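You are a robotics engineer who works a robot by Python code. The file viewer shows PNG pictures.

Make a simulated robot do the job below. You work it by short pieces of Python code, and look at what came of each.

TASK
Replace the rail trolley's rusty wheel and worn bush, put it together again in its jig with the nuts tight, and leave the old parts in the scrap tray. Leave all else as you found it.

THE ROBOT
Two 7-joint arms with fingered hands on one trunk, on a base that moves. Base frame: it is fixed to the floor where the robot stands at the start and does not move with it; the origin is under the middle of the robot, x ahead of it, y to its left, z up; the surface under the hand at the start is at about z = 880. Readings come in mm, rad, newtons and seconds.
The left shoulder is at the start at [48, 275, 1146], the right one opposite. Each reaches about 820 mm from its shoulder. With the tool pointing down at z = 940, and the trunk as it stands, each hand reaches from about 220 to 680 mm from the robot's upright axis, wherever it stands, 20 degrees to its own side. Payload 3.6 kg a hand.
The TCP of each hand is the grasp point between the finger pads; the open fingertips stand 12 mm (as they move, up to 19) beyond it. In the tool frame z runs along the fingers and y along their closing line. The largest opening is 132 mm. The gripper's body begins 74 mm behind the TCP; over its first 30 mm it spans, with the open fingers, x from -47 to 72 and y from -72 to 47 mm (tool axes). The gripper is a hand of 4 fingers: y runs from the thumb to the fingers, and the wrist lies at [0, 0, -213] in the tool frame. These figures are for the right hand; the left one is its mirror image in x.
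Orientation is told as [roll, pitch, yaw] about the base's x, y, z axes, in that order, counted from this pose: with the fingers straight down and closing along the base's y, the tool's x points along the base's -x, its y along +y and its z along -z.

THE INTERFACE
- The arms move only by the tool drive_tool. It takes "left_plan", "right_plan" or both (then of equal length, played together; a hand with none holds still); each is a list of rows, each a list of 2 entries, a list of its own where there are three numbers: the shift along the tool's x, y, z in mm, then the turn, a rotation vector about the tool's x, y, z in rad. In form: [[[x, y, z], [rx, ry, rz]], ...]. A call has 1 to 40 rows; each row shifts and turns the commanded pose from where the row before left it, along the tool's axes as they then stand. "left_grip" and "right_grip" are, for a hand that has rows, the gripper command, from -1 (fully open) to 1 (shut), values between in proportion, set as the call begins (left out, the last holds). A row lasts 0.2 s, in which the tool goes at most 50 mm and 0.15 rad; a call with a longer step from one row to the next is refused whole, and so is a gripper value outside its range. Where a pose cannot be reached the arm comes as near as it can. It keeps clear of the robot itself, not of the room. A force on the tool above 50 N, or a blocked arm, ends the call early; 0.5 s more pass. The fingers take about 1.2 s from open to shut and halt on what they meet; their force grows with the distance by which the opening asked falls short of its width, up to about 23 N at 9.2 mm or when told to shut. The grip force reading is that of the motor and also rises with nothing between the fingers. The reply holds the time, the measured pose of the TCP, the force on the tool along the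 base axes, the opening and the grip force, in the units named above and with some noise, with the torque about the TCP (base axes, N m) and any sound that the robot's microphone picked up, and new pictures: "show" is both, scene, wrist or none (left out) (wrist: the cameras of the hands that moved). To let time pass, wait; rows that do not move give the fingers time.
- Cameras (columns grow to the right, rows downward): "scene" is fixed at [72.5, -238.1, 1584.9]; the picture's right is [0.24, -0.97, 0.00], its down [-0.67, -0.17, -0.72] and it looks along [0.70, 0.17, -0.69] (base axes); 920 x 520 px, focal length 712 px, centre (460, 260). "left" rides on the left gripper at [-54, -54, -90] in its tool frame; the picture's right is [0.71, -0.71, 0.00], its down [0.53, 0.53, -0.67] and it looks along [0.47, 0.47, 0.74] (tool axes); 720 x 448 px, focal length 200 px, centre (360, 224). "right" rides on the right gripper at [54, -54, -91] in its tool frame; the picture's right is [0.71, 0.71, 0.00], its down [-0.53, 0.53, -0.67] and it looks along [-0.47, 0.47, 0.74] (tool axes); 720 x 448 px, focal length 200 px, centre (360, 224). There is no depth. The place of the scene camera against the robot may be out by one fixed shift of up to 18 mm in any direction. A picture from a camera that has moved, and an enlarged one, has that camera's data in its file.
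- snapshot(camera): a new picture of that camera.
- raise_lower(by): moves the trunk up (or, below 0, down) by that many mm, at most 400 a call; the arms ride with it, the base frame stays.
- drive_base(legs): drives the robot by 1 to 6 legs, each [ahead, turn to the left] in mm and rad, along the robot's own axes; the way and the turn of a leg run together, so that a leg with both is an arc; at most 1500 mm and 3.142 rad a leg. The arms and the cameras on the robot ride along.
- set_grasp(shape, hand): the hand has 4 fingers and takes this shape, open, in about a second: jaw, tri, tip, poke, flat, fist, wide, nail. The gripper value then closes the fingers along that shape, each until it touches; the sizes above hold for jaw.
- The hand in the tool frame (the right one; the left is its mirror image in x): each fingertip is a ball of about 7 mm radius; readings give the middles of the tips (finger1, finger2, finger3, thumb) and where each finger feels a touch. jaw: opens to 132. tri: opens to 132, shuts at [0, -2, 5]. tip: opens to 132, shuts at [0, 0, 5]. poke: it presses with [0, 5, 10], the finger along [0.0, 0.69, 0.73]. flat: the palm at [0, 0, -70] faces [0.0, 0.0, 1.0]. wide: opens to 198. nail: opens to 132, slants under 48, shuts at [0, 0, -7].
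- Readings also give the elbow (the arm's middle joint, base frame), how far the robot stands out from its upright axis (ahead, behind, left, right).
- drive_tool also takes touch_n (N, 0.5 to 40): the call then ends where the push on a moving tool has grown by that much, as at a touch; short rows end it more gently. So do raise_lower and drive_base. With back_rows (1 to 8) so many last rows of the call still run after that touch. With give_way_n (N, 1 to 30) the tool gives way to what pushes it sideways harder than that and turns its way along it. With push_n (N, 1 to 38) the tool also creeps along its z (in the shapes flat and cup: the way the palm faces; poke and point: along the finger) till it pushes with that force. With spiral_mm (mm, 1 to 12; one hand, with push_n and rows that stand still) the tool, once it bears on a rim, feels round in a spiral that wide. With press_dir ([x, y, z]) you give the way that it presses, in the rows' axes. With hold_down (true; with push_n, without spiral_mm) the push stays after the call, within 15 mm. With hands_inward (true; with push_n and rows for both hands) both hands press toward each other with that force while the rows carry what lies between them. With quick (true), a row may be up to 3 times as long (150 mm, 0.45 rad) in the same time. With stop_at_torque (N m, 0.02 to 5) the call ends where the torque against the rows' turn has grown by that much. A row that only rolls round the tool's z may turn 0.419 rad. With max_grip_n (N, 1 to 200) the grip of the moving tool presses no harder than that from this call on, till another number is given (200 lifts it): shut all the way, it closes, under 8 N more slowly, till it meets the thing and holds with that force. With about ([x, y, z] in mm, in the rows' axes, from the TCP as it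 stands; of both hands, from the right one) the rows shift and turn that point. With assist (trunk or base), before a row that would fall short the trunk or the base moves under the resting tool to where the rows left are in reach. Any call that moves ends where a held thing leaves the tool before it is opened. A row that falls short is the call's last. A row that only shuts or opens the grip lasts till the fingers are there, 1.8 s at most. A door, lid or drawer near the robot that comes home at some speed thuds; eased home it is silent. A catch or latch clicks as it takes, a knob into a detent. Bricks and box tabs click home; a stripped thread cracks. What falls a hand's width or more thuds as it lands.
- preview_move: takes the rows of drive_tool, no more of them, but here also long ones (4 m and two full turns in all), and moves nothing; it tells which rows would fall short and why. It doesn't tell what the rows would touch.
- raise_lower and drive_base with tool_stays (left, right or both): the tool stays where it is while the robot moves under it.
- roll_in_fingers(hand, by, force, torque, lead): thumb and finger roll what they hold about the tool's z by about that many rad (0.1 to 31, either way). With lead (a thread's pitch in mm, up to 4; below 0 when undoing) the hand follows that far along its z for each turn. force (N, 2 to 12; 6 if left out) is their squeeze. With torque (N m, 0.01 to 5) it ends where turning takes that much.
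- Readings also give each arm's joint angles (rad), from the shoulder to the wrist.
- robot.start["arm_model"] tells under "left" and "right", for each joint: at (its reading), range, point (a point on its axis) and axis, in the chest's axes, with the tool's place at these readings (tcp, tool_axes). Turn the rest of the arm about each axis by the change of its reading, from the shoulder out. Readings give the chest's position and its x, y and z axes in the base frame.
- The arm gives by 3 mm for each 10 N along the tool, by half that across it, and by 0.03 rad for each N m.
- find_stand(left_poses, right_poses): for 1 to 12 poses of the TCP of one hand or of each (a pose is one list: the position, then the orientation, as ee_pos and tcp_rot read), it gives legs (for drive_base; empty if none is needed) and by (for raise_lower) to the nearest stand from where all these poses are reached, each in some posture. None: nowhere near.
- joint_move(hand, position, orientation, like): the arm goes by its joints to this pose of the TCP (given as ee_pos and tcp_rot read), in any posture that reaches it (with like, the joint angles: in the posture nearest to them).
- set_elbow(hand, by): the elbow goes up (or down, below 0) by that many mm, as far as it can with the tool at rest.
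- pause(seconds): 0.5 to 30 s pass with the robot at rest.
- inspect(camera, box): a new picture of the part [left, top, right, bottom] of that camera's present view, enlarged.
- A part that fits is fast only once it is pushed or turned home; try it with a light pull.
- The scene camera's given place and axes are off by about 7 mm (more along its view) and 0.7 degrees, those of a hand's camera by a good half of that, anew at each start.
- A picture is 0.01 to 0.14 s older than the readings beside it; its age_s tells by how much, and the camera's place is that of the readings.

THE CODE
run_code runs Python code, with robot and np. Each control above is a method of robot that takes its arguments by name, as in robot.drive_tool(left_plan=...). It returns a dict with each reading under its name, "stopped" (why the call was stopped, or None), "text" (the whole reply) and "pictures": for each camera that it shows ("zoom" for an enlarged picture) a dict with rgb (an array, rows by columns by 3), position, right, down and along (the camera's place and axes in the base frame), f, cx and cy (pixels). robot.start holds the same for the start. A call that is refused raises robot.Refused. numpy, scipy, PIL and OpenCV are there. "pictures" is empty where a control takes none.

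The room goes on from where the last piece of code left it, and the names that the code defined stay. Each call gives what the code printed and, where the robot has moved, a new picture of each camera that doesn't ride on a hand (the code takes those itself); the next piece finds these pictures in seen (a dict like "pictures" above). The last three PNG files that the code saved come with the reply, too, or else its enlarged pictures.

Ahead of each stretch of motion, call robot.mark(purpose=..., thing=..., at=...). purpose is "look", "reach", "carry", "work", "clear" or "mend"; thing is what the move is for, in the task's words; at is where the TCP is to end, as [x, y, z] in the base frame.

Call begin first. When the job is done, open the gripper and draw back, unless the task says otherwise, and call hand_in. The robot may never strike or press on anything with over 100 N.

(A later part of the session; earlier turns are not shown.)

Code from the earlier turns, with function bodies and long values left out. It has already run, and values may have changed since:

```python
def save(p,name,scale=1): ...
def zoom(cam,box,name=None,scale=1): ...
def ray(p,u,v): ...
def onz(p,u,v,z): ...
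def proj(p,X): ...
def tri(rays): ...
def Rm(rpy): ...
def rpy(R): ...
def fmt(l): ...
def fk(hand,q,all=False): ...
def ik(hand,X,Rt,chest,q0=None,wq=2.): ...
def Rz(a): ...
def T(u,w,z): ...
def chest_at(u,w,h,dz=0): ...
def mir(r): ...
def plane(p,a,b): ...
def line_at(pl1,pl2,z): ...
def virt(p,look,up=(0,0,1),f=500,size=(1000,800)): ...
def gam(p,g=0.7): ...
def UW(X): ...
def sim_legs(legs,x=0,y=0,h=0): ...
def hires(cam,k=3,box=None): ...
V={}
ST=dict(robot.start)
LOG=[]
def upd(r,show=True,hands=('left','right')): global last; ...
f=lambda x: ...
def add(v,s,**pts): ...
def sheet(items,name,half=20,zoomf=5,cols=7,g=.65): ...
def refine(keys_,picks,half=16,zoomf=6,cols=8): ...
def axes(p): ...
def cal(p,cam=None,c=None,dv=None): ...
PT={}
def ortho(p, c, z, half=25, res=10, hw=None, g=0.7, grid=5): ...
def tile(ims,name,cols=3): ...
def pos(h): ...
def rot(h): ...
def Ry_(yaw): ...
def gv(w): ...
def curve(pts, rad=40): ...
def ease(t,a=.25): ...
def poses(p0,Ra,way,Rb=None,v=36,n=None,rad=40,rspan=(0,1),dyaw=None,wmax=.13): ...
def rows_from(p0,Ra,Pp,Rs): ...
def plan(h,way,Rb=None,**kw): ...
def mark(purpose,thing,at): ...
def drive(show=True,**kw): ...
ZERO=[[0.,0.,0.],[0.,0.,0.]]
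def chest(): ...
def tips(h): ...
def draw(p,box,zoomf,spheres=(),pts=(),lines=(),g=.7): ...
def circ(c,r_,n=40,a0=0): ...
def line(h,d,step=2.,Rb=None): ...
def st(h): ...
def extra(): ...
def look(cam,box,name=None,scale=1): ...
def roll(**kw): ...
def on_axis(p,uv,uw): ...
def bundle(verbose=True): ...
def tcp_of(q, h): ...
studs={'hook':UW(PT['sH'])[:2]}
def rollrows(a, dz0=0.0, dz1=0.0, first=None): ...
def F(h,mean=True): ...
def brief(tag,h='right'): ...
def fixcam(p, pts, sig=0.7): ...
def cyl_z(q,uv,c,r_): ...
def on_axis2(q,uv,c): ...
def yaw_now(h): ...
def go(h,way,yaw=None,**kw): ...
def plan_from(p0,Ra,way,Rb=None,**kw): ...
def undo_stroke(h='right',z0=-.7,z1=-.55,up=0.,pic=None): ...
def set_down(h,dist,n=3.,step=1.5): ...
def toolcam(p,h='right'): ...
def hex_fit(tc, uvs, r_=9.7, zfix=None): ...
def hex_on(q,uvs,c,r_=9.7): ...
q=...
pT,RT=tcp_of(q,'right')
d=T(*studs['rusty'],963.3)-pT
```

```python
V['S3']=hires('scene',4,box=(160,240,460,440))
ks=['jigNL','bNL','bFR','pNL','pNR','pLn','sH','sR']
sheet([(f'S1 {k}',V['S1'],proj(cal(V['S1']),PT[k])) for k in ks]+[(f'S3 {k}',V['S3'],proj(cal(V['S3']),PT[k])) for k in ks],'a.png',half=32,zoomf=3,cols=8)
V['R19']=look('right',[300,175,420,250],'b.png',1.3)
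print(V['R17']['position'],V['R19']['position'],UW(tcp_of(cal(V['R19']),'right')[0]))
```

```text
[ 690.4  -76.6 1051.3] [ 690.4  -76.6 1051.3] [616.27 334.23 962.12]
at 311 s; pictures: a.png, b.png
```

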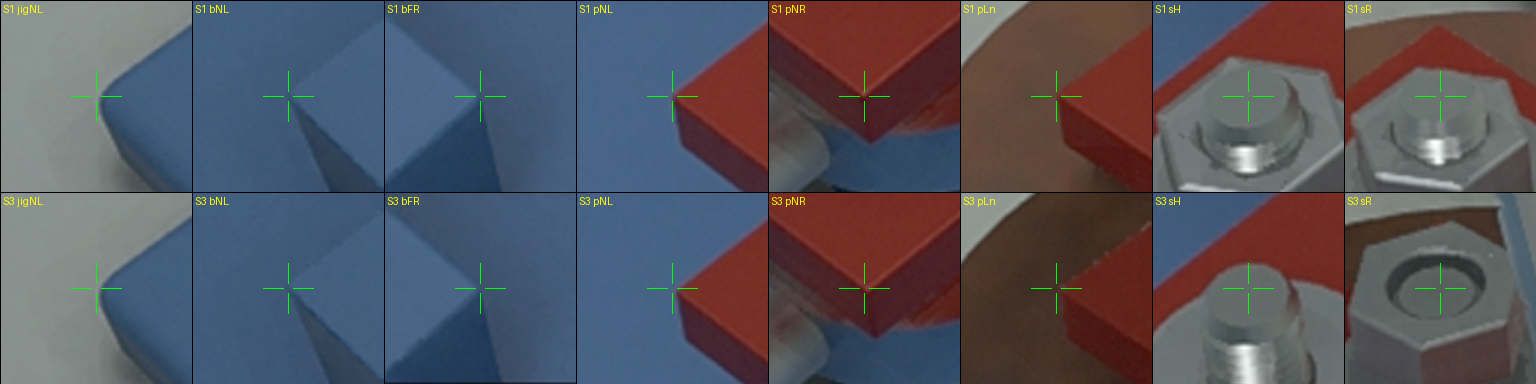

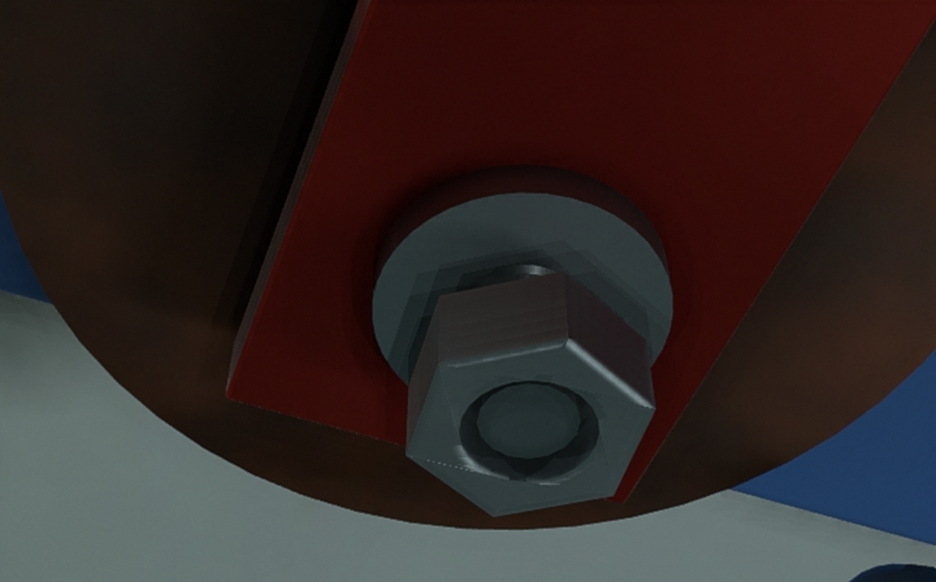

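```python
q=fixcam(V['R17'],[(PT['sR'],np.array([529,420])/1.3),(PT['pLf'],np.array([227,398])/1.3),(PT['pLn'],np.array([625,503])/1.3)],sig=1.5)
pT,RT=tcp_of(q,'right'); print(UW(pT),rpy(RT)*1e3, on_axis2(q,np.array([529,432])/1.3,PT['sR']))
zt,a0,e=hex_on(q,{k:np.array(uv)/1.3 for k,uv in {0:(440,367),1:(568,341),2:(655,407),3:(620,496),4:(493,517),5:(406,454)}.items()},PT['sR']); print(zt,a0,e)
ys=[a0+k*np.pi/3 for k in range(-1,3)]; y1=min(ys,key=lambda y:abs(y-.3)); print(ys,y1)
mark('work','nut over the rusty wheel',T(*studs['rusty'],958))
OPEN=gv(25)
drive(False,right_plan=[ZERO]+plan_from(pT,RT,[T(*studs['rusty'],956.8)],Ry_(y1),n=6),right_grip=OPEN); brief('near'); print(ST['right_fingertips'])
V['R17']=look('right',[300,175,420,250],'a.png',1.)
```

```text
[616.9  334.91 959.45] [  1.73  -1.12 647.32] (np.float64(963.16), array([-0.39, -0.18]))
963.2597442488049 0.12685199683126647 4.102313623946507
[np.float64(-0.9203455543653312), np.float64(0.12685199683126647), np.float64(1.174049548027864), np.float64(2.2212470992244615)] 0.12685199683126647
near t 315.1 uwz [613.8  333.39 960.8 ] F [ 0.39 -0.93  0.4 ] Mz 0.0 w 25.7 j7 2.166 touch [] 
[[96.0, -0.1, -9.5], [-0.6, 19.3, -7.4], [-91.1, 0.6, -5.0], [-0.2, -19.2, -7.0]]
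at 315 s; pictures: scene, a.png
```

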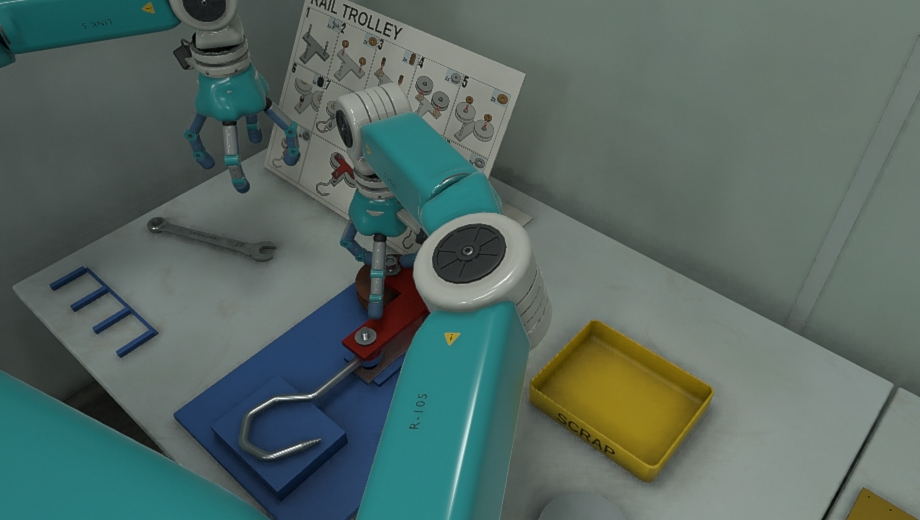

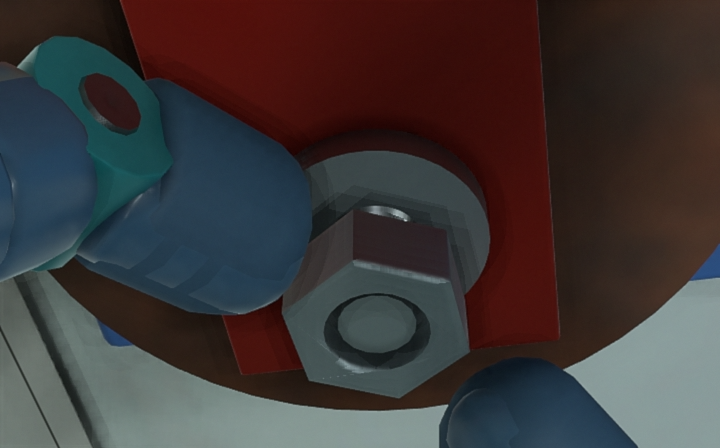

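```python
q=fixcam(V['R17'],[(PT['sR'],np.array([377,323])),(PT['pLf'],np.array([240,375])),(PT['pLn'],np.array([559,339]))],sig=1.)
pT,RT=tcp_of(q,'right'); print(UW(pT),rpy(RT)*1e3, on_axis2(q,np.array([377,335]),PT['sR']))
d=T(*studs['rusty'],956.9)-pT; print(UW(d))
drive(False,right_plan=[[[float(x) for x in RT.T@d/2],[0,0,0]]]*2+[ZERO]); brief('down')
V['R17']=look('right',[300,175,420,250],'a.png',1.)
drive(False,right_plan=[ZERO],right_grip=1.); brief('grip')
drive(False,right_plan=[[[0,0,-.033],[0,0,-.14]]]*12,stop_at_torque=.5); brief('undo')
V['R18']=look('right',[300,175,420,250],'b.png',1.)
```

```text
[614.18 333.02 960.5 ] [ -1.92   4.16 128.97] (np.float64(963.18), array([-0.64,  0.09]))
[ 1.08  0.25 -3.6 ]
down t 316.0 uwz [616.35 332.04 956.7 ] F [-0.24 -0.81 -0.3 ] Mz -0.03 w 25.7 j7 2.157 touch [] 
grip t 317.1 uwz [614.37 332.34 956.  ] F [-0.1  -0.08  0.16] Mz 0.02 w 13.3 j7 2.159 touch [[1.3, 8.7, -4.3], [-1.6, -8.2, -5.9]] 
undo t 320.3 uwz [610.   338.72 957.6 ] F [-8.58  9.11 -0.8 ] Mz -0.07 w 10.0 j7 0.501 touch [[4.3, 7.2, -1.6], [4.1, -9.4, -1.5]]
at 320 s; pictures: scene, a.png, b.png
```

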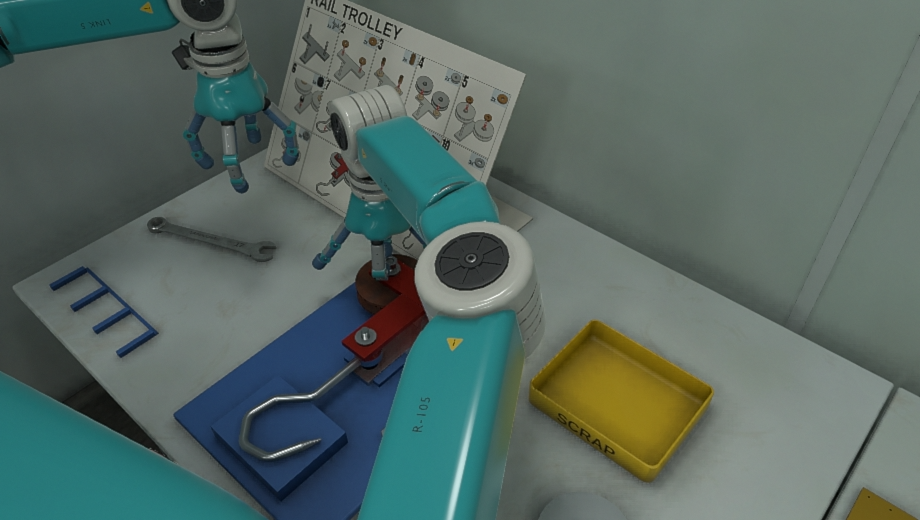

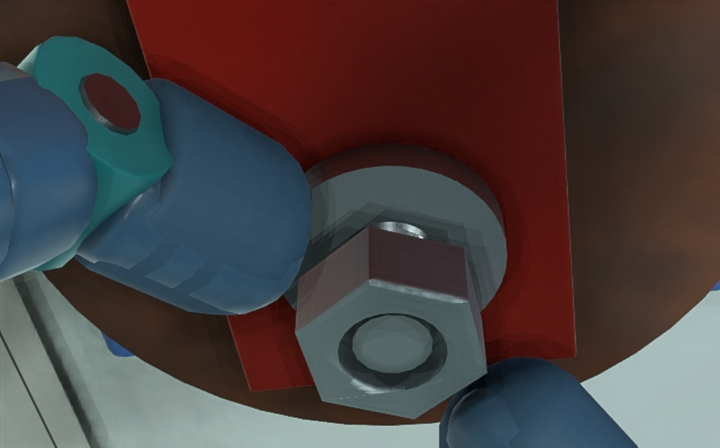

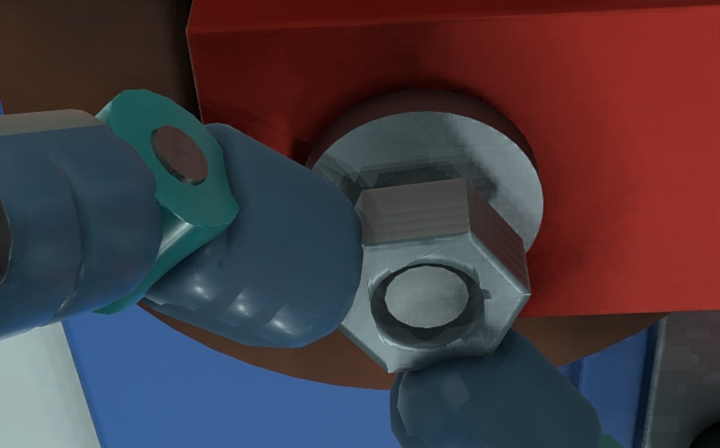

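```python
mark('mend','nut over the rusty wheel',T(*studs['rusty'],957))
y=yaw_now('right'); print(y)
drive(False,right_plan=[ZERO]*2+rollrows(y-.1)+[ZERO]*2,right_grip=gv(30)); brief('back')
V['R17']=look('right',[300,175,420,250],'a.png',1.3)
```

```text
1.812
back t 324.1 uwz [615.81 333.46 957.9 ] F [ 0.01 -0.31  0.17] Mz 0.0 w 30.5 j7 2.201 touch []
at 324 s; pictures: scene, a.png
```

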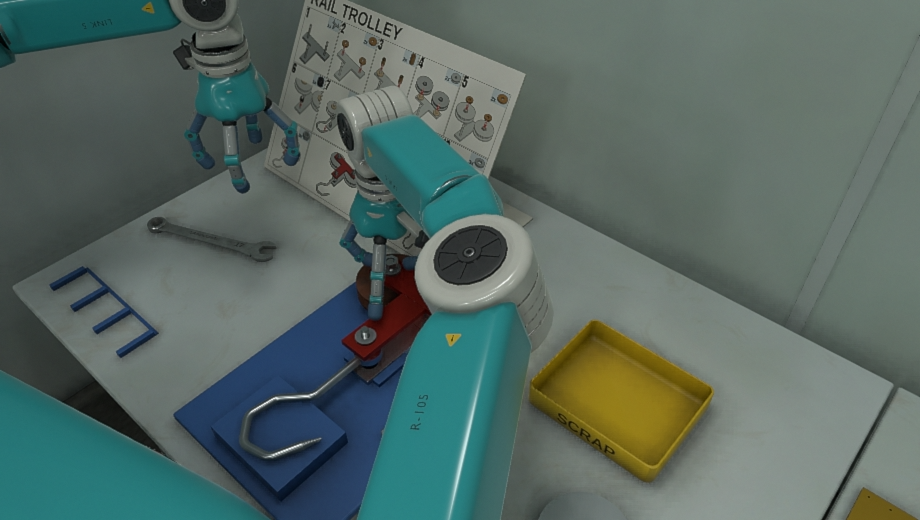

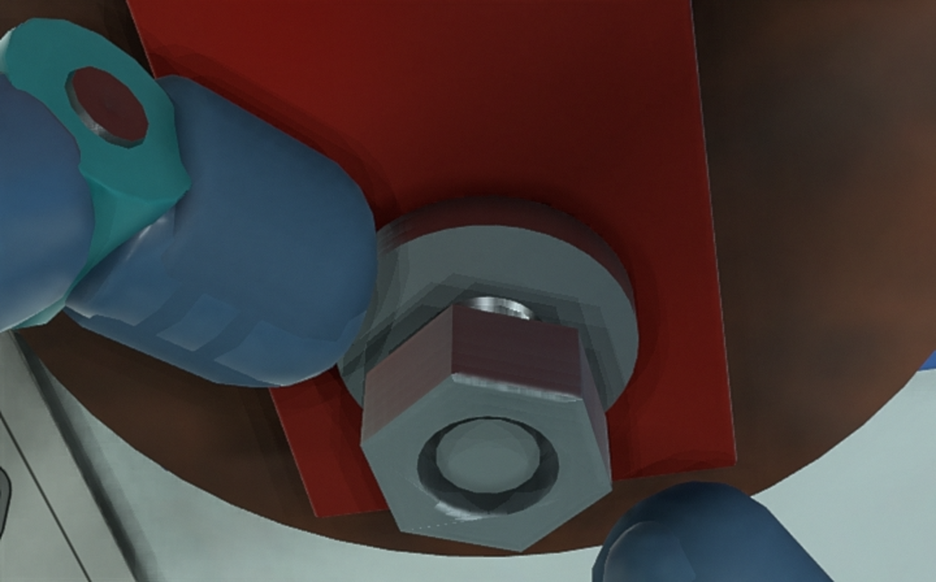

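```python
V['S4']=hires('scene',6,box=(350,240,440,300))
c=PT['sR']
def crop_at(p,X,half,zf,**kw):
    uv=proj(cal(p) if 'raw' not in p else p,X); return draw(p,(uv[0]-half,uv[1]-half,uv[0]+half,uv[1]+half),zf,**kw)
ln=[circ(c,4),circ(c*[1,1,0]+[0,0,948.3],12)]
a=crop_at(V['S4'],c-[0,0,6],90,3.5,lines=ln); b=crop_at(V['S1'],c-[0,0,6],60,5.25,lines=ln)
tile([a,b],'a.png',2)
q=fixcam(V['R17'],[(PT['pLf'],np.array([315,517])/1.3),(PT['pLn'],np.array([736,464])/1.3)],sig=1.)
print(UW(tcp_of(q,'right')[0]),'stud',on_axis2(q,np.array([488,456])/1.3,c),'nut',on_axis2(q,np.array([489,468])/1.3,c))
print(hex_on(q,{k:np.array(uv)/1.3 for k,uv in {0:(453,374),1:(581,400),2:(611,489),3:(522,551),4:(402,530),5:(360,444)}.items()},c))
```

```text
[613.57 333.42 956.47] stud (np.float64(961.63), array([-1.1 ,  0.19])) nut (np.float64(962.91), array([-1.16,  0.2 ]))
(np.float64(962.8097561590289), np.float64(0.11205764716878885), np.float64(8.100221674382055))
at 324 s; pictures: a.png
```

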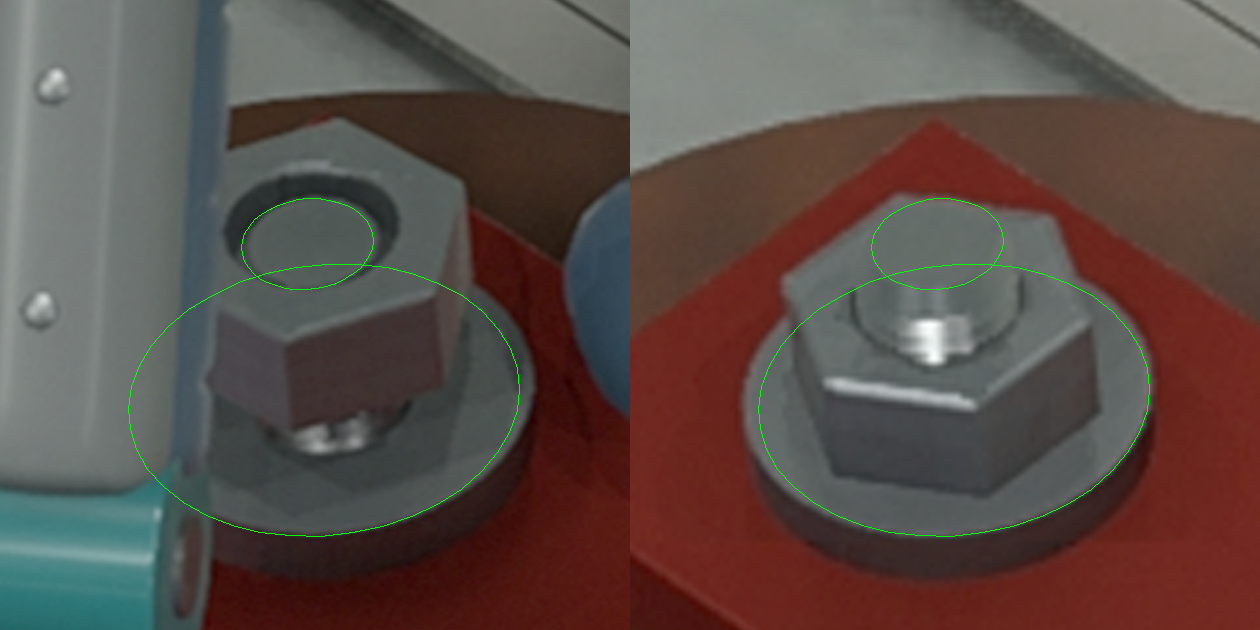

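```python
mark('work','nut over the rusty wheel',T(*studs['rusty'],958))
drive(False,right_plan=[ZERO],right_grip=1.,max_grip_n=8); brief('grip')
V['R17']=look('right',[300,175,420,250],'a.png',1.)
drive(False,right_plan=[[[0,0,-.03],[0,0,-.125]]]*4); brief('undo'); print(ST['right_moment'])
V['R18']=look('right',[300,175,420,250],'b.png',1.)
```

```text
grip t 325.8 uwz [616.7  333.71 955.4 ] F [-0.26  0.58  0.03] Mz 0.04 w 14.1 j7 2.194 touch [[-1.5, 8.0, -5.9], [0.3, -10.2, -7.8]] 
undo t 327.0 uwz [614.09 331.61 955.9 ] F [-2.   -1.77  1.3 ] Mz -0.04 w 14.0 j7 1.702 touch [[-1.6, 8.8, -4.7], [-1.8, -10.1, -4.5]] 
[0.0, 0.0, -0.04]
at 327 s; pictures: scene, a.png, b.png
```

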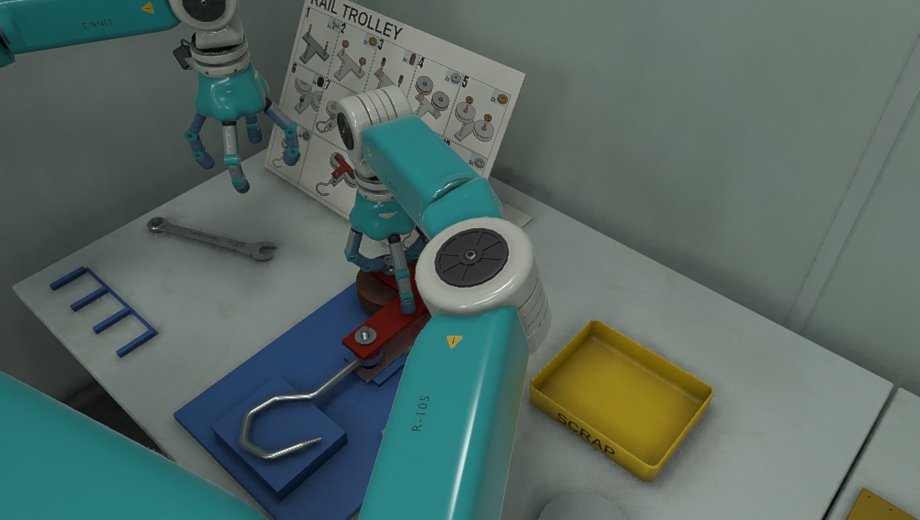

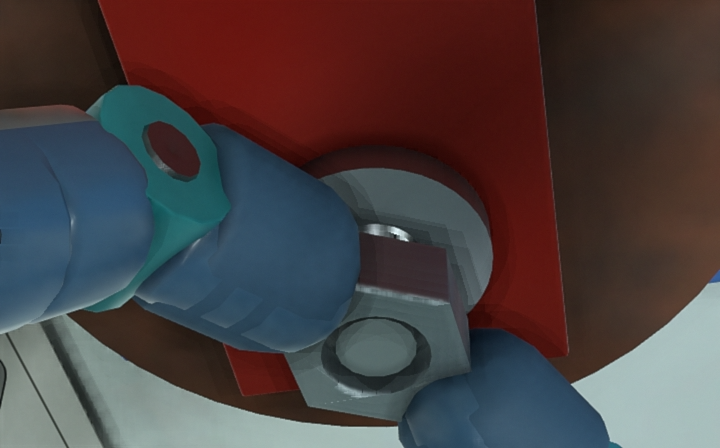

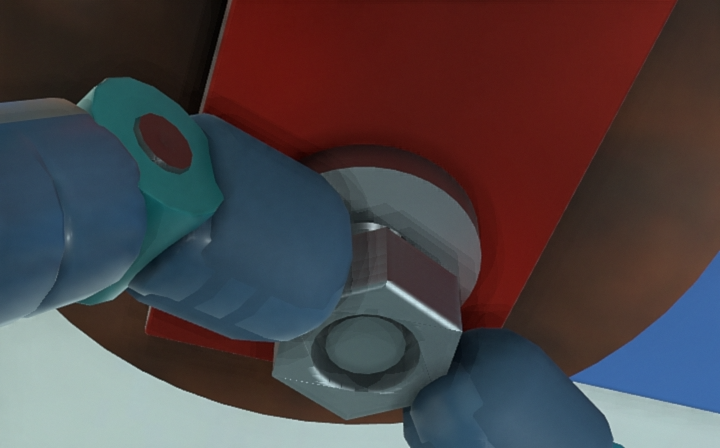

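```python
mark('mend','nut over the rusty wheel',T(*studs['rusty'],964.5))
y=yaw_now('right')
drive(False,right_plan=[ZERO]+[[[0,0,-2.],[0,0,float((y-.12)/4)]]]*4,right_grip=gv(30)); brief('up')
upd(robot.set_grasp(shape='tip',hand='right'),False); brief('tip')
drive(False,right_plan=[ZERO]*2,right_grip=gv(28)); brief('near'); print(ST['right_fingertips'])
V['R17']=look('right',[300,175,420,250],'a.png',1.3)
```

```text
up t 329.3 uwz [615.05 332.36 964.1 ] F [ 0.58  0.2  -0.3 ] Mz 0.01 w 30.3 j7 2.176 touch [] 
tip t 330.2 uwz [615.72 332.16 965.4 ] F [-0.53 -0.06  0.6 ] Mz -0.01 w 128.6 j7 2.171 touch [] 
near t 332.9 uwz [615.91 332.03 965.4 ] F [-0.11 -0.31 -0.02] Mz -0.01 w 28.0 j7 2.171 touch [] 
[[96.4, 0.5, -9.4], [-0.2, 20.8, 5.1], [-91.0, -0.1, -4.9], [0.5, -21.2, 4.5]]
at 333 s; pictures: scene, a.png
```

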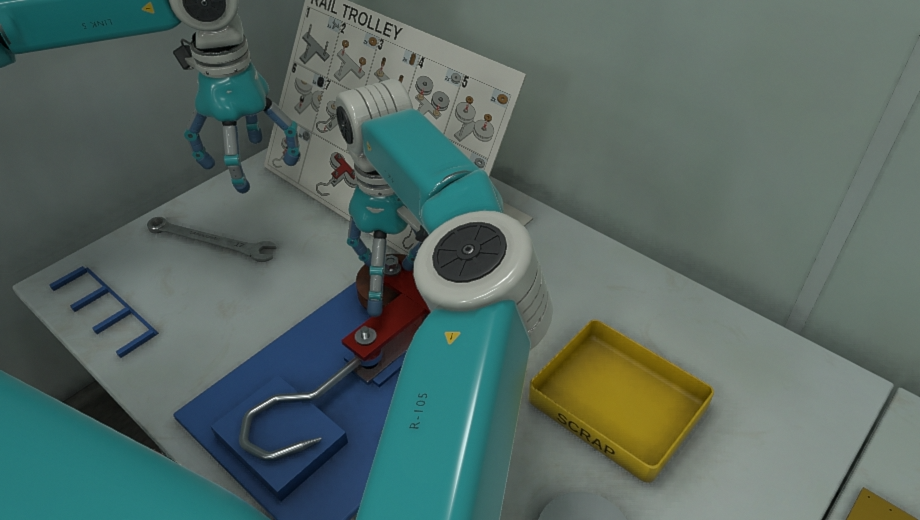

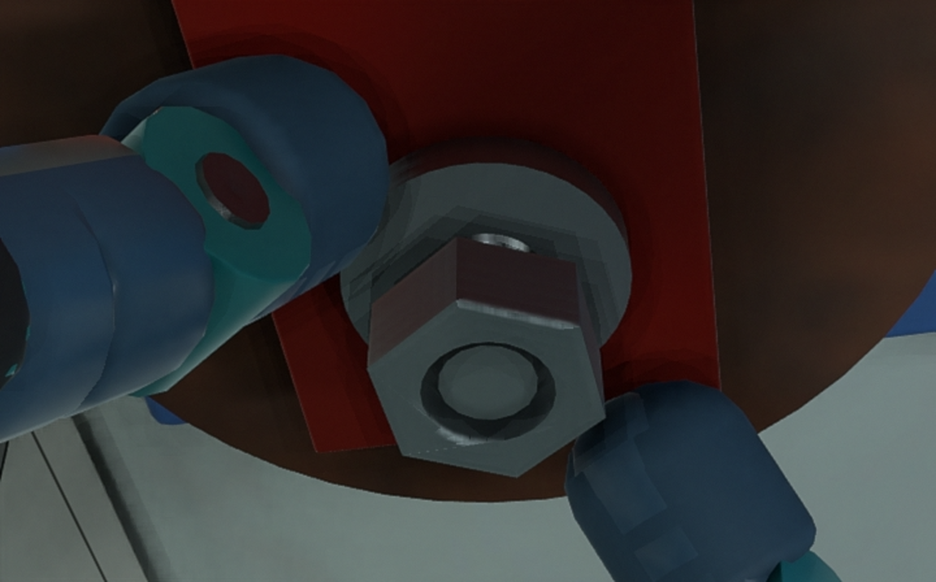

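```python
mark('work','nut over the rusty wheel',T(*studs['rusty'],966))
drive(False,right_plan=[ZERO],right_grip=1.,max_grip_n=12); brief('grip'); print(ST['right_fingertips'])
V['R17']=look('right',[300,175,420,250],'a.png',1.)
drive(False,right_plan=[[[0,0,-.03],[0,0,-.125]]]*4,stop_at_torque=.4); brief('undo'); print(ST['right_moment'])
V['R18']=look('right',[300,175,420,250],'b.png',1.)
```

```text
grip t 334.4 uwz [615.81 332.2  964.9 ] F [-0.16  0.09  0.33] Mz 0.01 w 13.0 j7 2.171 touch [[0.6, 9.1, 4.8], [0.3, -7.7, 5.2]] 
[[89.4, 0.3, -3.4], [0.3, 12.3, 5.3], [-90.1, -1.1, -3.3], [0.1, -11.8, 5.2]]
undo t 335.7 uwz [614.55 329.7  965.2 ] F [-3.57 -5.58 -0.9 ] Mz -0.03 w 12.8 j7 1.67 touch [[-1.5, 8.3, 4.9], [-1.7, -8.2, 5.4]] 
[0.0, 0.0, -0.03]
at 336 s; pictures: scene, a.png, b.png
```

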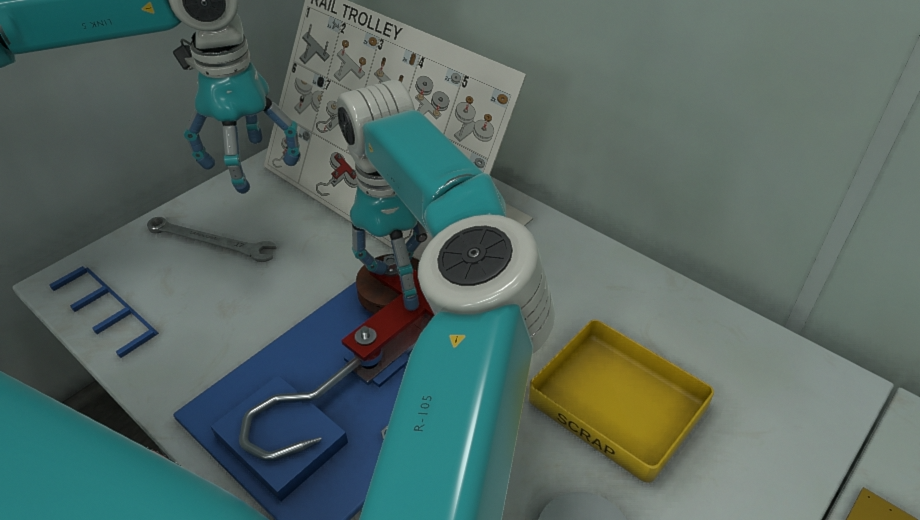

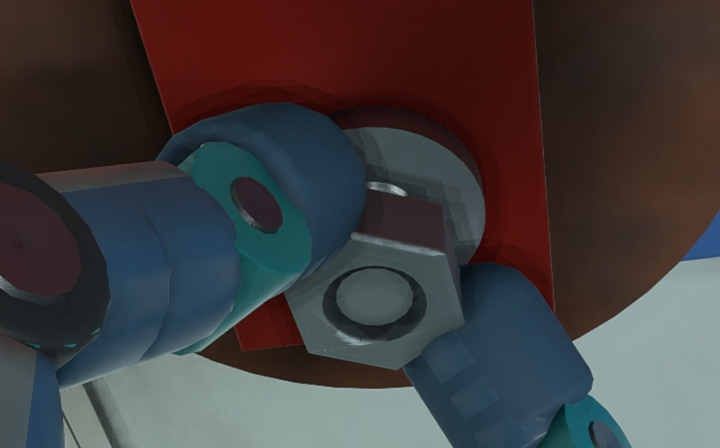

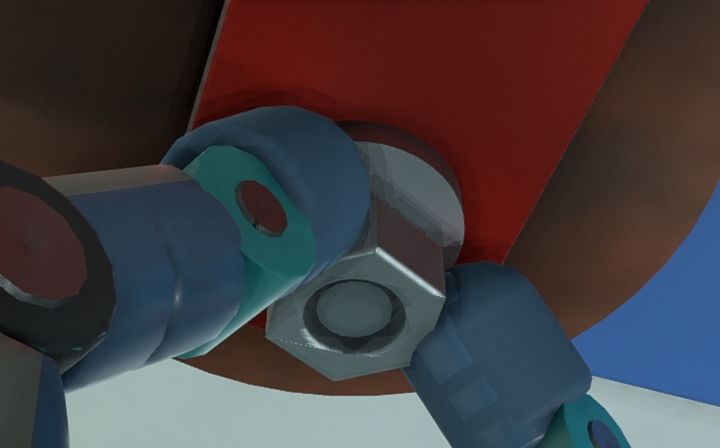

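```python
mark('mend','nut over the rusty wheel',T(*studs['rusty'],964.5))
upd(robot.set_grasp(shape='tri',hand='right'),False); brief('tri'); print(ST['right_fingertips'])
y=yaw_now('right')
drive(False,right_plan=[[[0,0,0],[0,0,float((y-.12)/5)]]]*5+[ZERO]*2,right_grip=gv(34)); brief('near'); print(ST['right_fingertips'])
V['R17']=look('right',[270,150,450,262],'a.png',1.3)
```

```text
tri t 336.6 uwz [615.05 332.13 965.7 ] F [-0.09 -0.05  0.5 ] Mz -0.04 w 124.9 j7 1.667 touch [] 
[[73.4, 0.3, 5.1], [0.4, 69.0, 7.3], [-72.4, -0.2, 5.1], [-0.1, -70.3, 6.7]]
near t 338.5 uwz [614.58 332.79 964.2 ] F [ 0.09  0.09 -0.18] Mz -0.02 w 40.1 j7 2.164 touch [] 
[[23.4, 0.3, 4.7], [-0.8, 22.9, 4.8], [-23.1, -1.0, 4.6], [-0.4, -27.5, 4.6]]
at 338 s; pictures: scene, a.png
```

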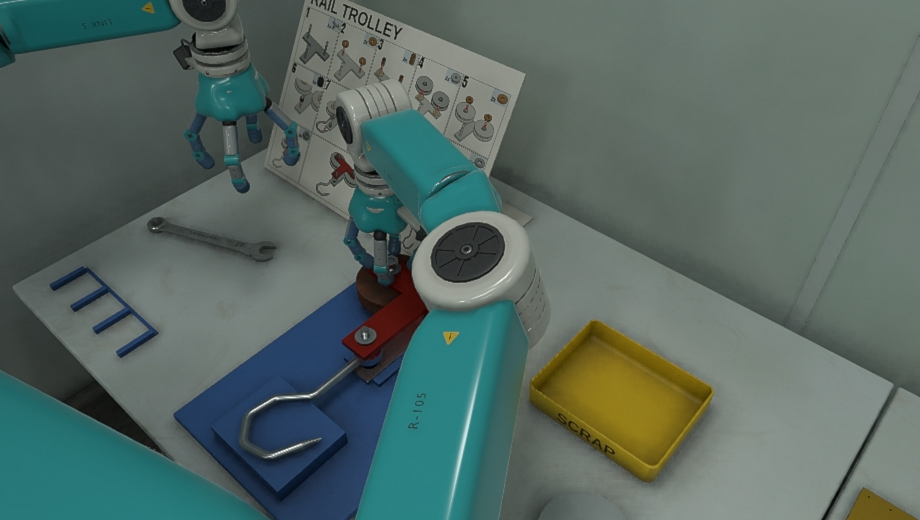

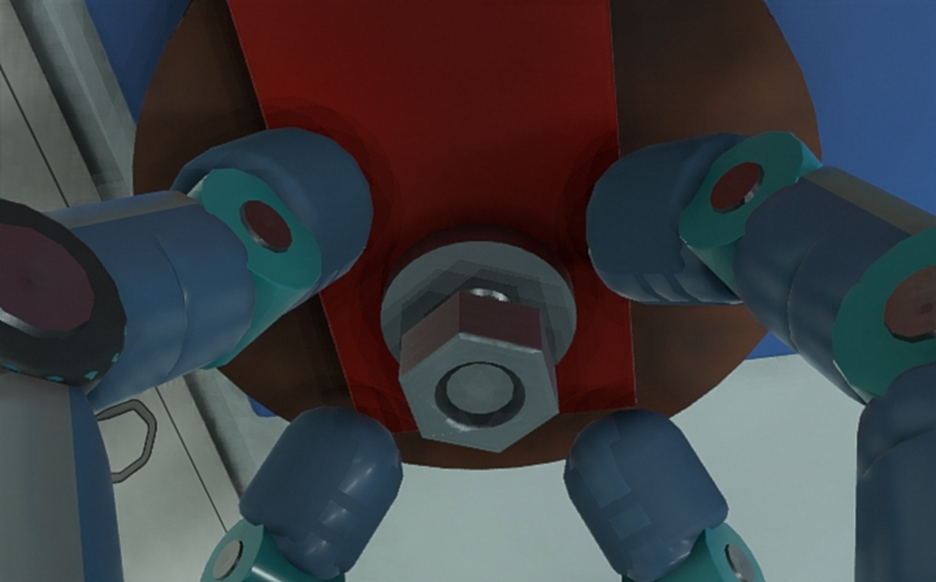

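```python
mark('work','nut over the rusty wheel',T(*studs['rusty'],966))
drive(False,right_plan=[ZERO],right_grip=1.,max_grip_n=14); brief('grip'); print(ST['right_fingertips'],ST['right_finger_force'])
V['R17']=look('right',[300,175,420,250],'a.png',1.)
y0=yaw_now('right')
drive(False,right_plan=[[[0,0,-.02],[0,0,-.1]]]*6,stop_at_torque=.12); brief('undo'); print(ST['right_moment'],yaw_now('right')-y0,ST['right_fingertips']); extra()
V['R18']=look('right',[300,175,420,250],'b.png',1.)
```

```text
grip t 340.4 uwz [615.91 331.8  964.2 ] F [ 0.26 -0.02  0.17] Mz 0.01 w 14.5 j7 2.162 touch [[9.4, 0.7, 4.5], [0.1, 9.9, 4.8], [-11.1, 1.0, 5.3], [0.5, -6.9, 4.0]] 
[[11.9, -0.1, 4.4], [0.0, 13.0, 4.8], [-15.1, -0.9, 4.9], [-0.7, -11.1, 4.5]] 13.6
undo t 341.6 uwz [615.03 332.8  964.5 ] F [-0.68  1.68 -0.3 ] Mz -0.1 w 14.1 j7 1.932 touch [[7.8, 1.1, 5.5], [1.6, 10.3, 4.4], [-9.7, -0.2, 5.1], [-1.1, -8.2, 3.4]] stopped in row 4 (right hand): the torque grew by the amount asked; the commanded pose is now the measured one
[0.07, -0.03, -0.1] 0.235 [[11.9, -0.1, 4.4], [0.0, 13.0, 4.8], [-14.4, 1.0, 4.9], [-0.1, -12.8, 3.9]]
    right_touch: [[7.8, 1.1, 5.5], [1.6, 10.3, 4.4], [-9.7, -0.2, 5.1], [-1.1, -8.2, 3.4]]
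    stopped in row 4 (right hand): the torque grew by the amount asked; the commanded pose is now the measured one
at 342 s; pictures: scene, a.png, b.png
```

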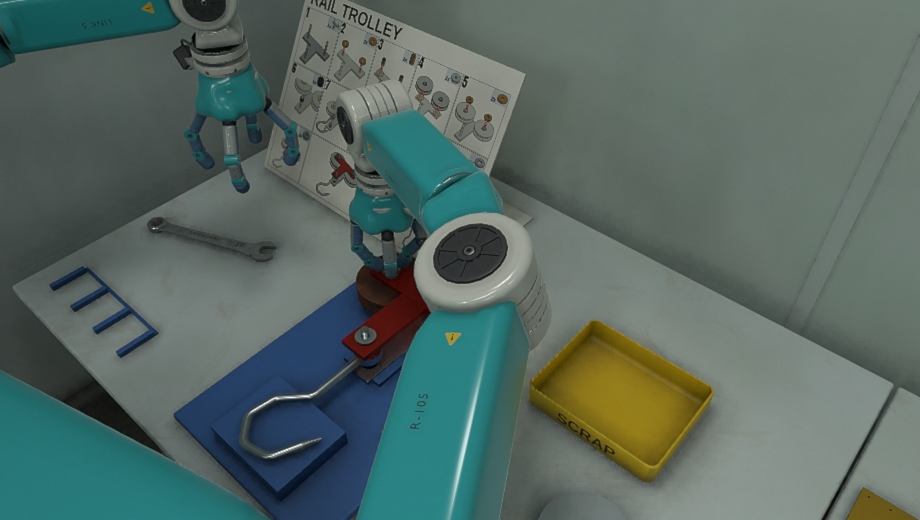

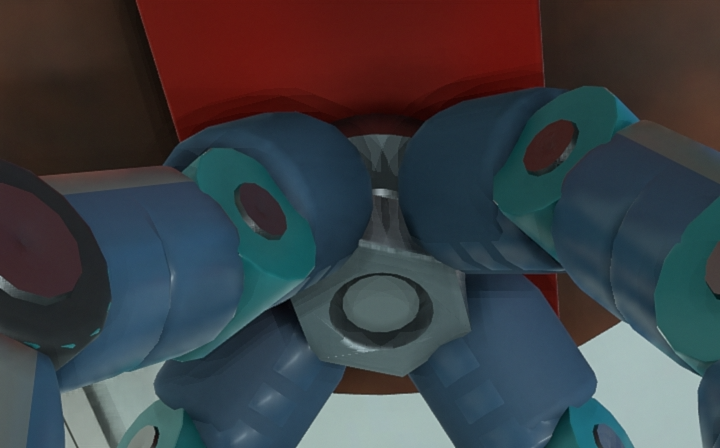

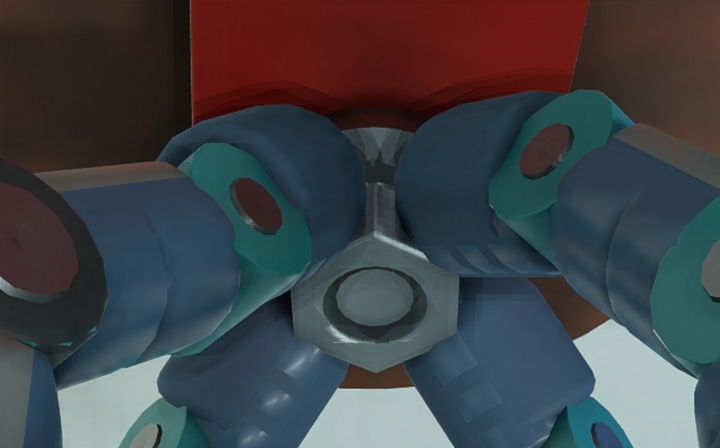

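```python
drive(False,right_plan=[[[0,0,-1.],[0,0,0]]]*3+[ZERO]*2,touch_n=5); brief('pull'); extra()
V['R18']=look('right',[300,175,420,250],'b.png',1.)
```

```text
pull t 343.1 uwz [615.7  332.83 967.  ] F [-0.54  1.24  0.5 ] Mz 0.04 w 12.9 j7 1.929 touch [[8.0, -0.5, 4.4], [0.3, 8.5, 3.8], [-10.7, 0.1, 3.9], [0.3, -9.0, 2.3]] 
    left_mean force: [0.06, 0.21, 0.28]
    right_mean force: [0.12, 1.35, 0.5]
    right_touch: [[8.0, -0.5, 4.4], [0.3, 8.5, 3.8], [-10.7, 0.1, 3.9], [0.3, -9.0, 2.3]]
at 343 s; pictures: scene, b.png
```

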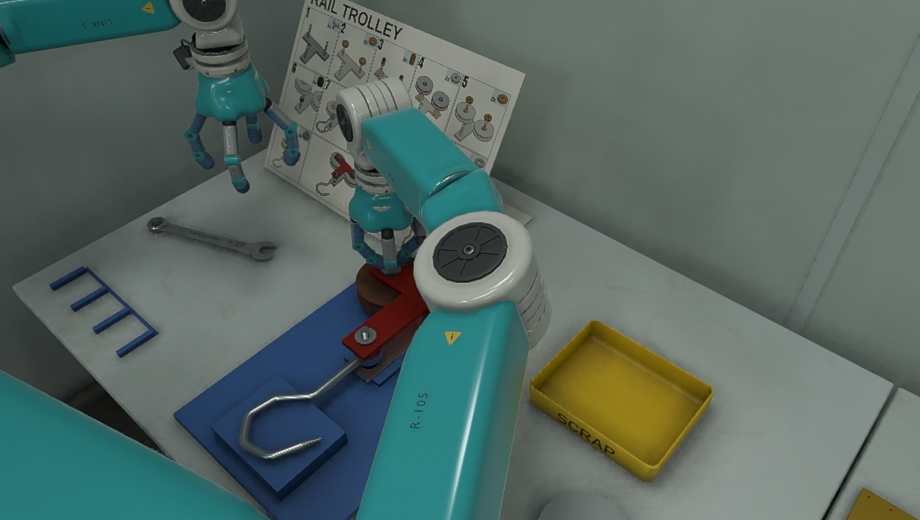

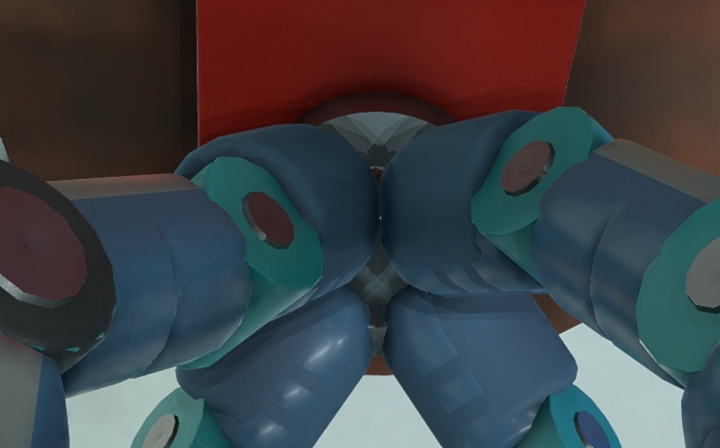

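```python
drive(False,right_plan=[ZERO,[[0,0,1.7],[0,0,0]],[[0,0,1.6],[0,0,0]],ZERO],right_grip=gv(30)); brief('open')
V['R17']=look('right',[300,175,420,250],'a.png',1.)
drive(False,right_plan=[ZERO],right_grip=1.,max_grip_n=19); brief('grip'); print(ST['right_fingertips'],ST['right_finger_force'])
y0=yaw_now('right')
drive(False,right_plan=[[[0,0,-.02],[0,0,-.1]]]*4,stop_at_torque=.3); brief('undo'); print(ST['right_moment'],yaw_now('right')-y0,ST['right_fingertips']); extra()
V['R18']=look('right',[300,175,420,250],'b.png',1.)
```

```text
open t 344.6 uwz [614.95 332.53 964.1 ] F [0.05 1.17 0.3 ] Mz -0.01 w 30.1 j7 1.93 touch [] 
grip t 345.9 uwz [615.05 332.36 964.2 ] F [-0.07  0.12  0.15] Mz 0.01 w 12.4 j7 1.93 touch [[7.6, 0.8, 5.2], [0.9, 9.6, 4.7], [-10.0, -1.2, 4.4], [-0.2, -8.7, 4.9]] 
[[12.2, 0.3, 5.1], [0.9, 14.0, 4.8], [-13.5, 0.3, 5.1], [-0.7, -11.0, 5.3]] 13.2
undo t 347.2 uwz [615.16 332.99 964.  ] F [ 0.38  0.55 -0.2 ] Mz 0.01 w 12.1 j7 1.522 touch [[8.4, 1.5, 4.8], [1.1, 10.0, 4.5], [-9.7, -1.6, 5.3], [-0.2, -8.2, 4.2]] 
[0.04, -0.04, 0.01] 0.405 [[12.2, 0.3, 5.1], [0.9, 14.0, 4.8], [-13.5, 0.3, 5.1], [-0.7, -11.0, 5.3]]
    right_touch: [[8.4, 1.5, 4.8], [1.1, 10.0, 4.5], [-9.7, -1.6, 5.3], [-0.2, -8.2, 4.2]]
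at 347 s; pictures: scene, a.png, b.png
```

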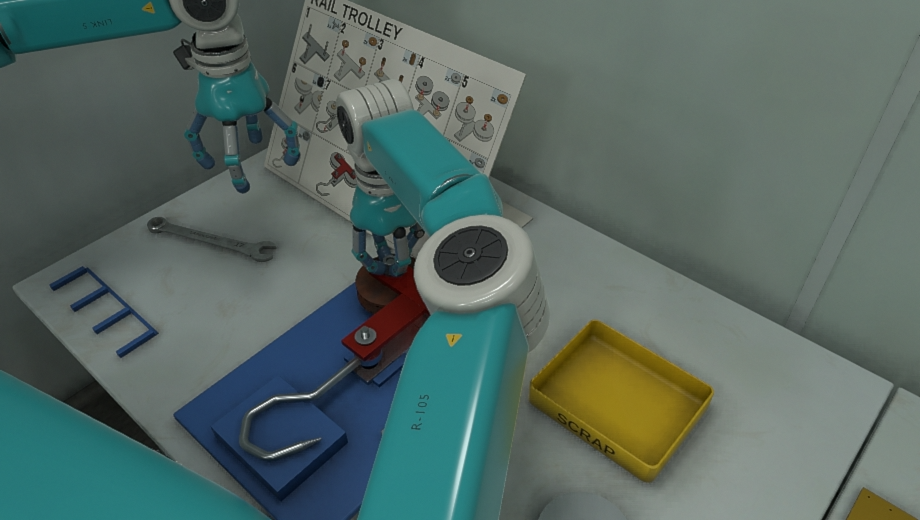

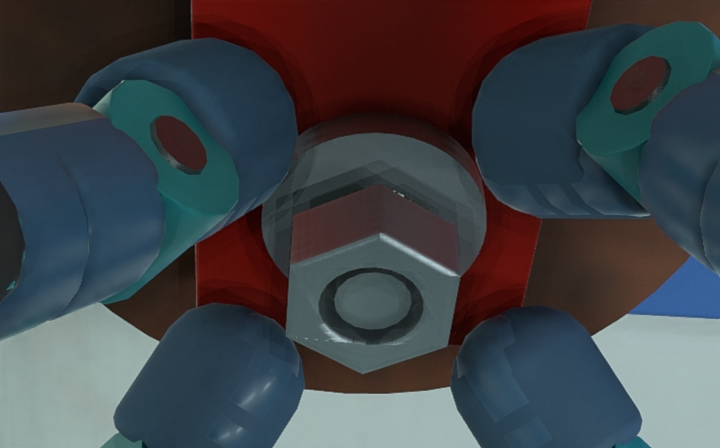

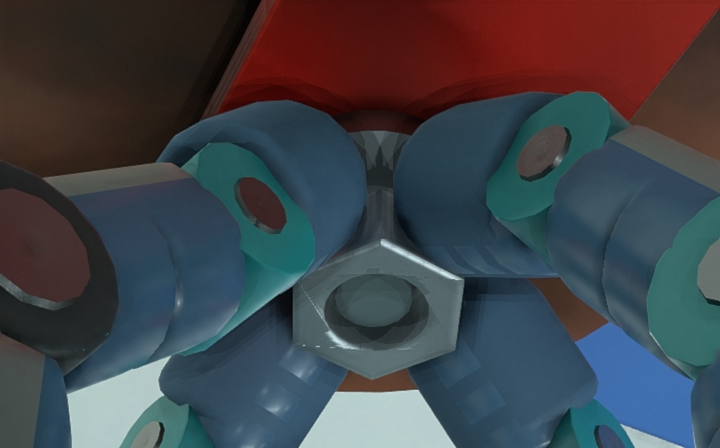

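```python
y0=yaw_now('right'); a=5.05-y0; n=int(np.ceil(a/.28))
drive(False,right_plan=[[[0,0,-.5],[0,0,-.14]]]+[[[0,0,0],[0,0,-(a-.28)/n]]]*n+[[[0,0,-.55],[0,0,-.14]]],stop_at_torque=.3); brief('undo'); print(yaw_now('right'),ST['right_fingertips'])
V['R18']=look('right',[300,175,420,250],'b.png',1.3)
```

```text
undo t 351.3 uwz [613.13 332.11 967.6 ] F [-2.7  -2.37  2.2 ] Mz -0.02 w 10.3 j7 -2.745 touch [[8.6, 2.1, 7.0], [-0.2, 13.3, 5.6], [-8.0, 2.2, 4.3]] 
5.053185307179586 [[10.7, -0.1, 4.9], [0.1, 14.7, 6.4], [-11.1, -0.6, 4.1], [0.1, -7.8, 3.7]]
at 351 s; pictures: scene, b.png
```

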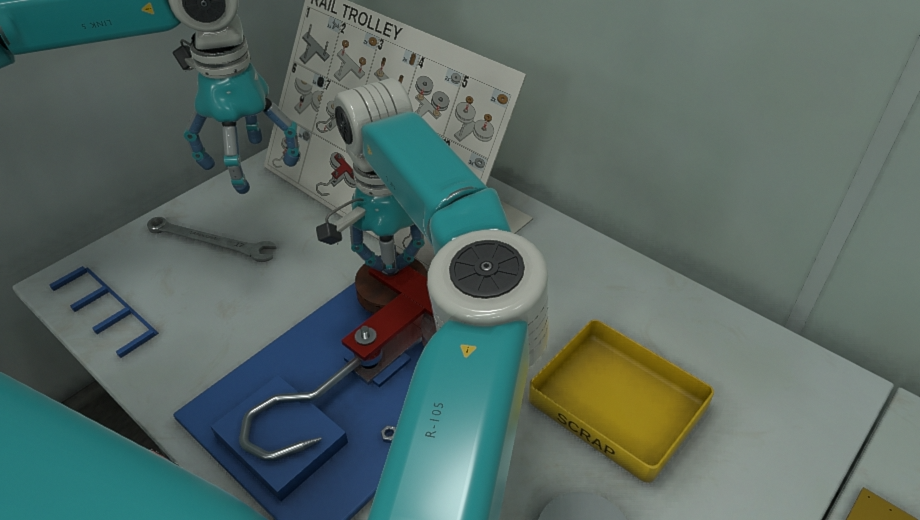

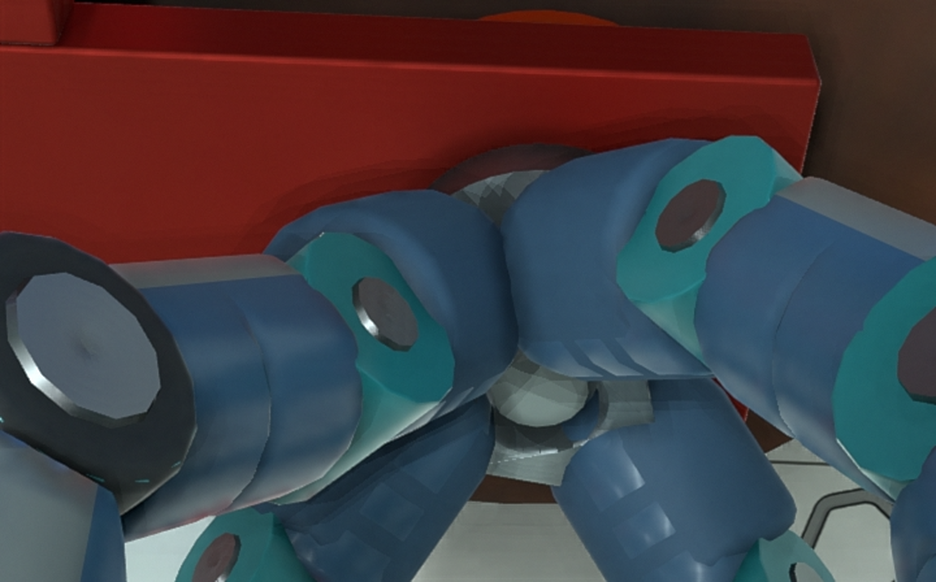

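```python
mark('mend','nut over the rusty wheel',T(*studs['rusty'],965))
drive(False,right_plan=[ZERO]*4,right_grip=gv(34)); brief('open')
V['R17']=look('right',[300,175,420,250],'a.png',1.6)
for e in LOG[-6:]: print(e['right_joint angles'],e['chest position'])
```

```text
open t 352.8 uwz [615.74 332.96 966.  ] F [-2.24 -2.27  0.61] Mz 0.02 w 34.7 j7 -2.742 touch [] 
[1.812, 0.248, -1.487, 0.862, -1.288, 1.513, 1.929] [180.4, 113.4, 1118.5]
[1.806, 0.248, -1.489, 0.866, -1.29, 1.508, 1.93] [180.4, 113.2, 1118.5]
[1.806, 0.248, -1.489, 0.866, -1.29, 1.508, 1.93] [180.4, 113.2, 1118.5]
[1.798, 0.241, -1.468, 0.852, -1.311, 1.524, 1.522] [180.6, 113.1, 1118.5]
[1.738, 0.234, -1.316, 0.862, -1.459, 1.599, -2.745] [180.0, 112.8, 1119.1]
[1.737, 0.23, -1.318, 0.859, -1.461, 1.595, -2.742] [179.6, 113.5, 1118.8]
at 353 s; pictures: scene, a.png
```

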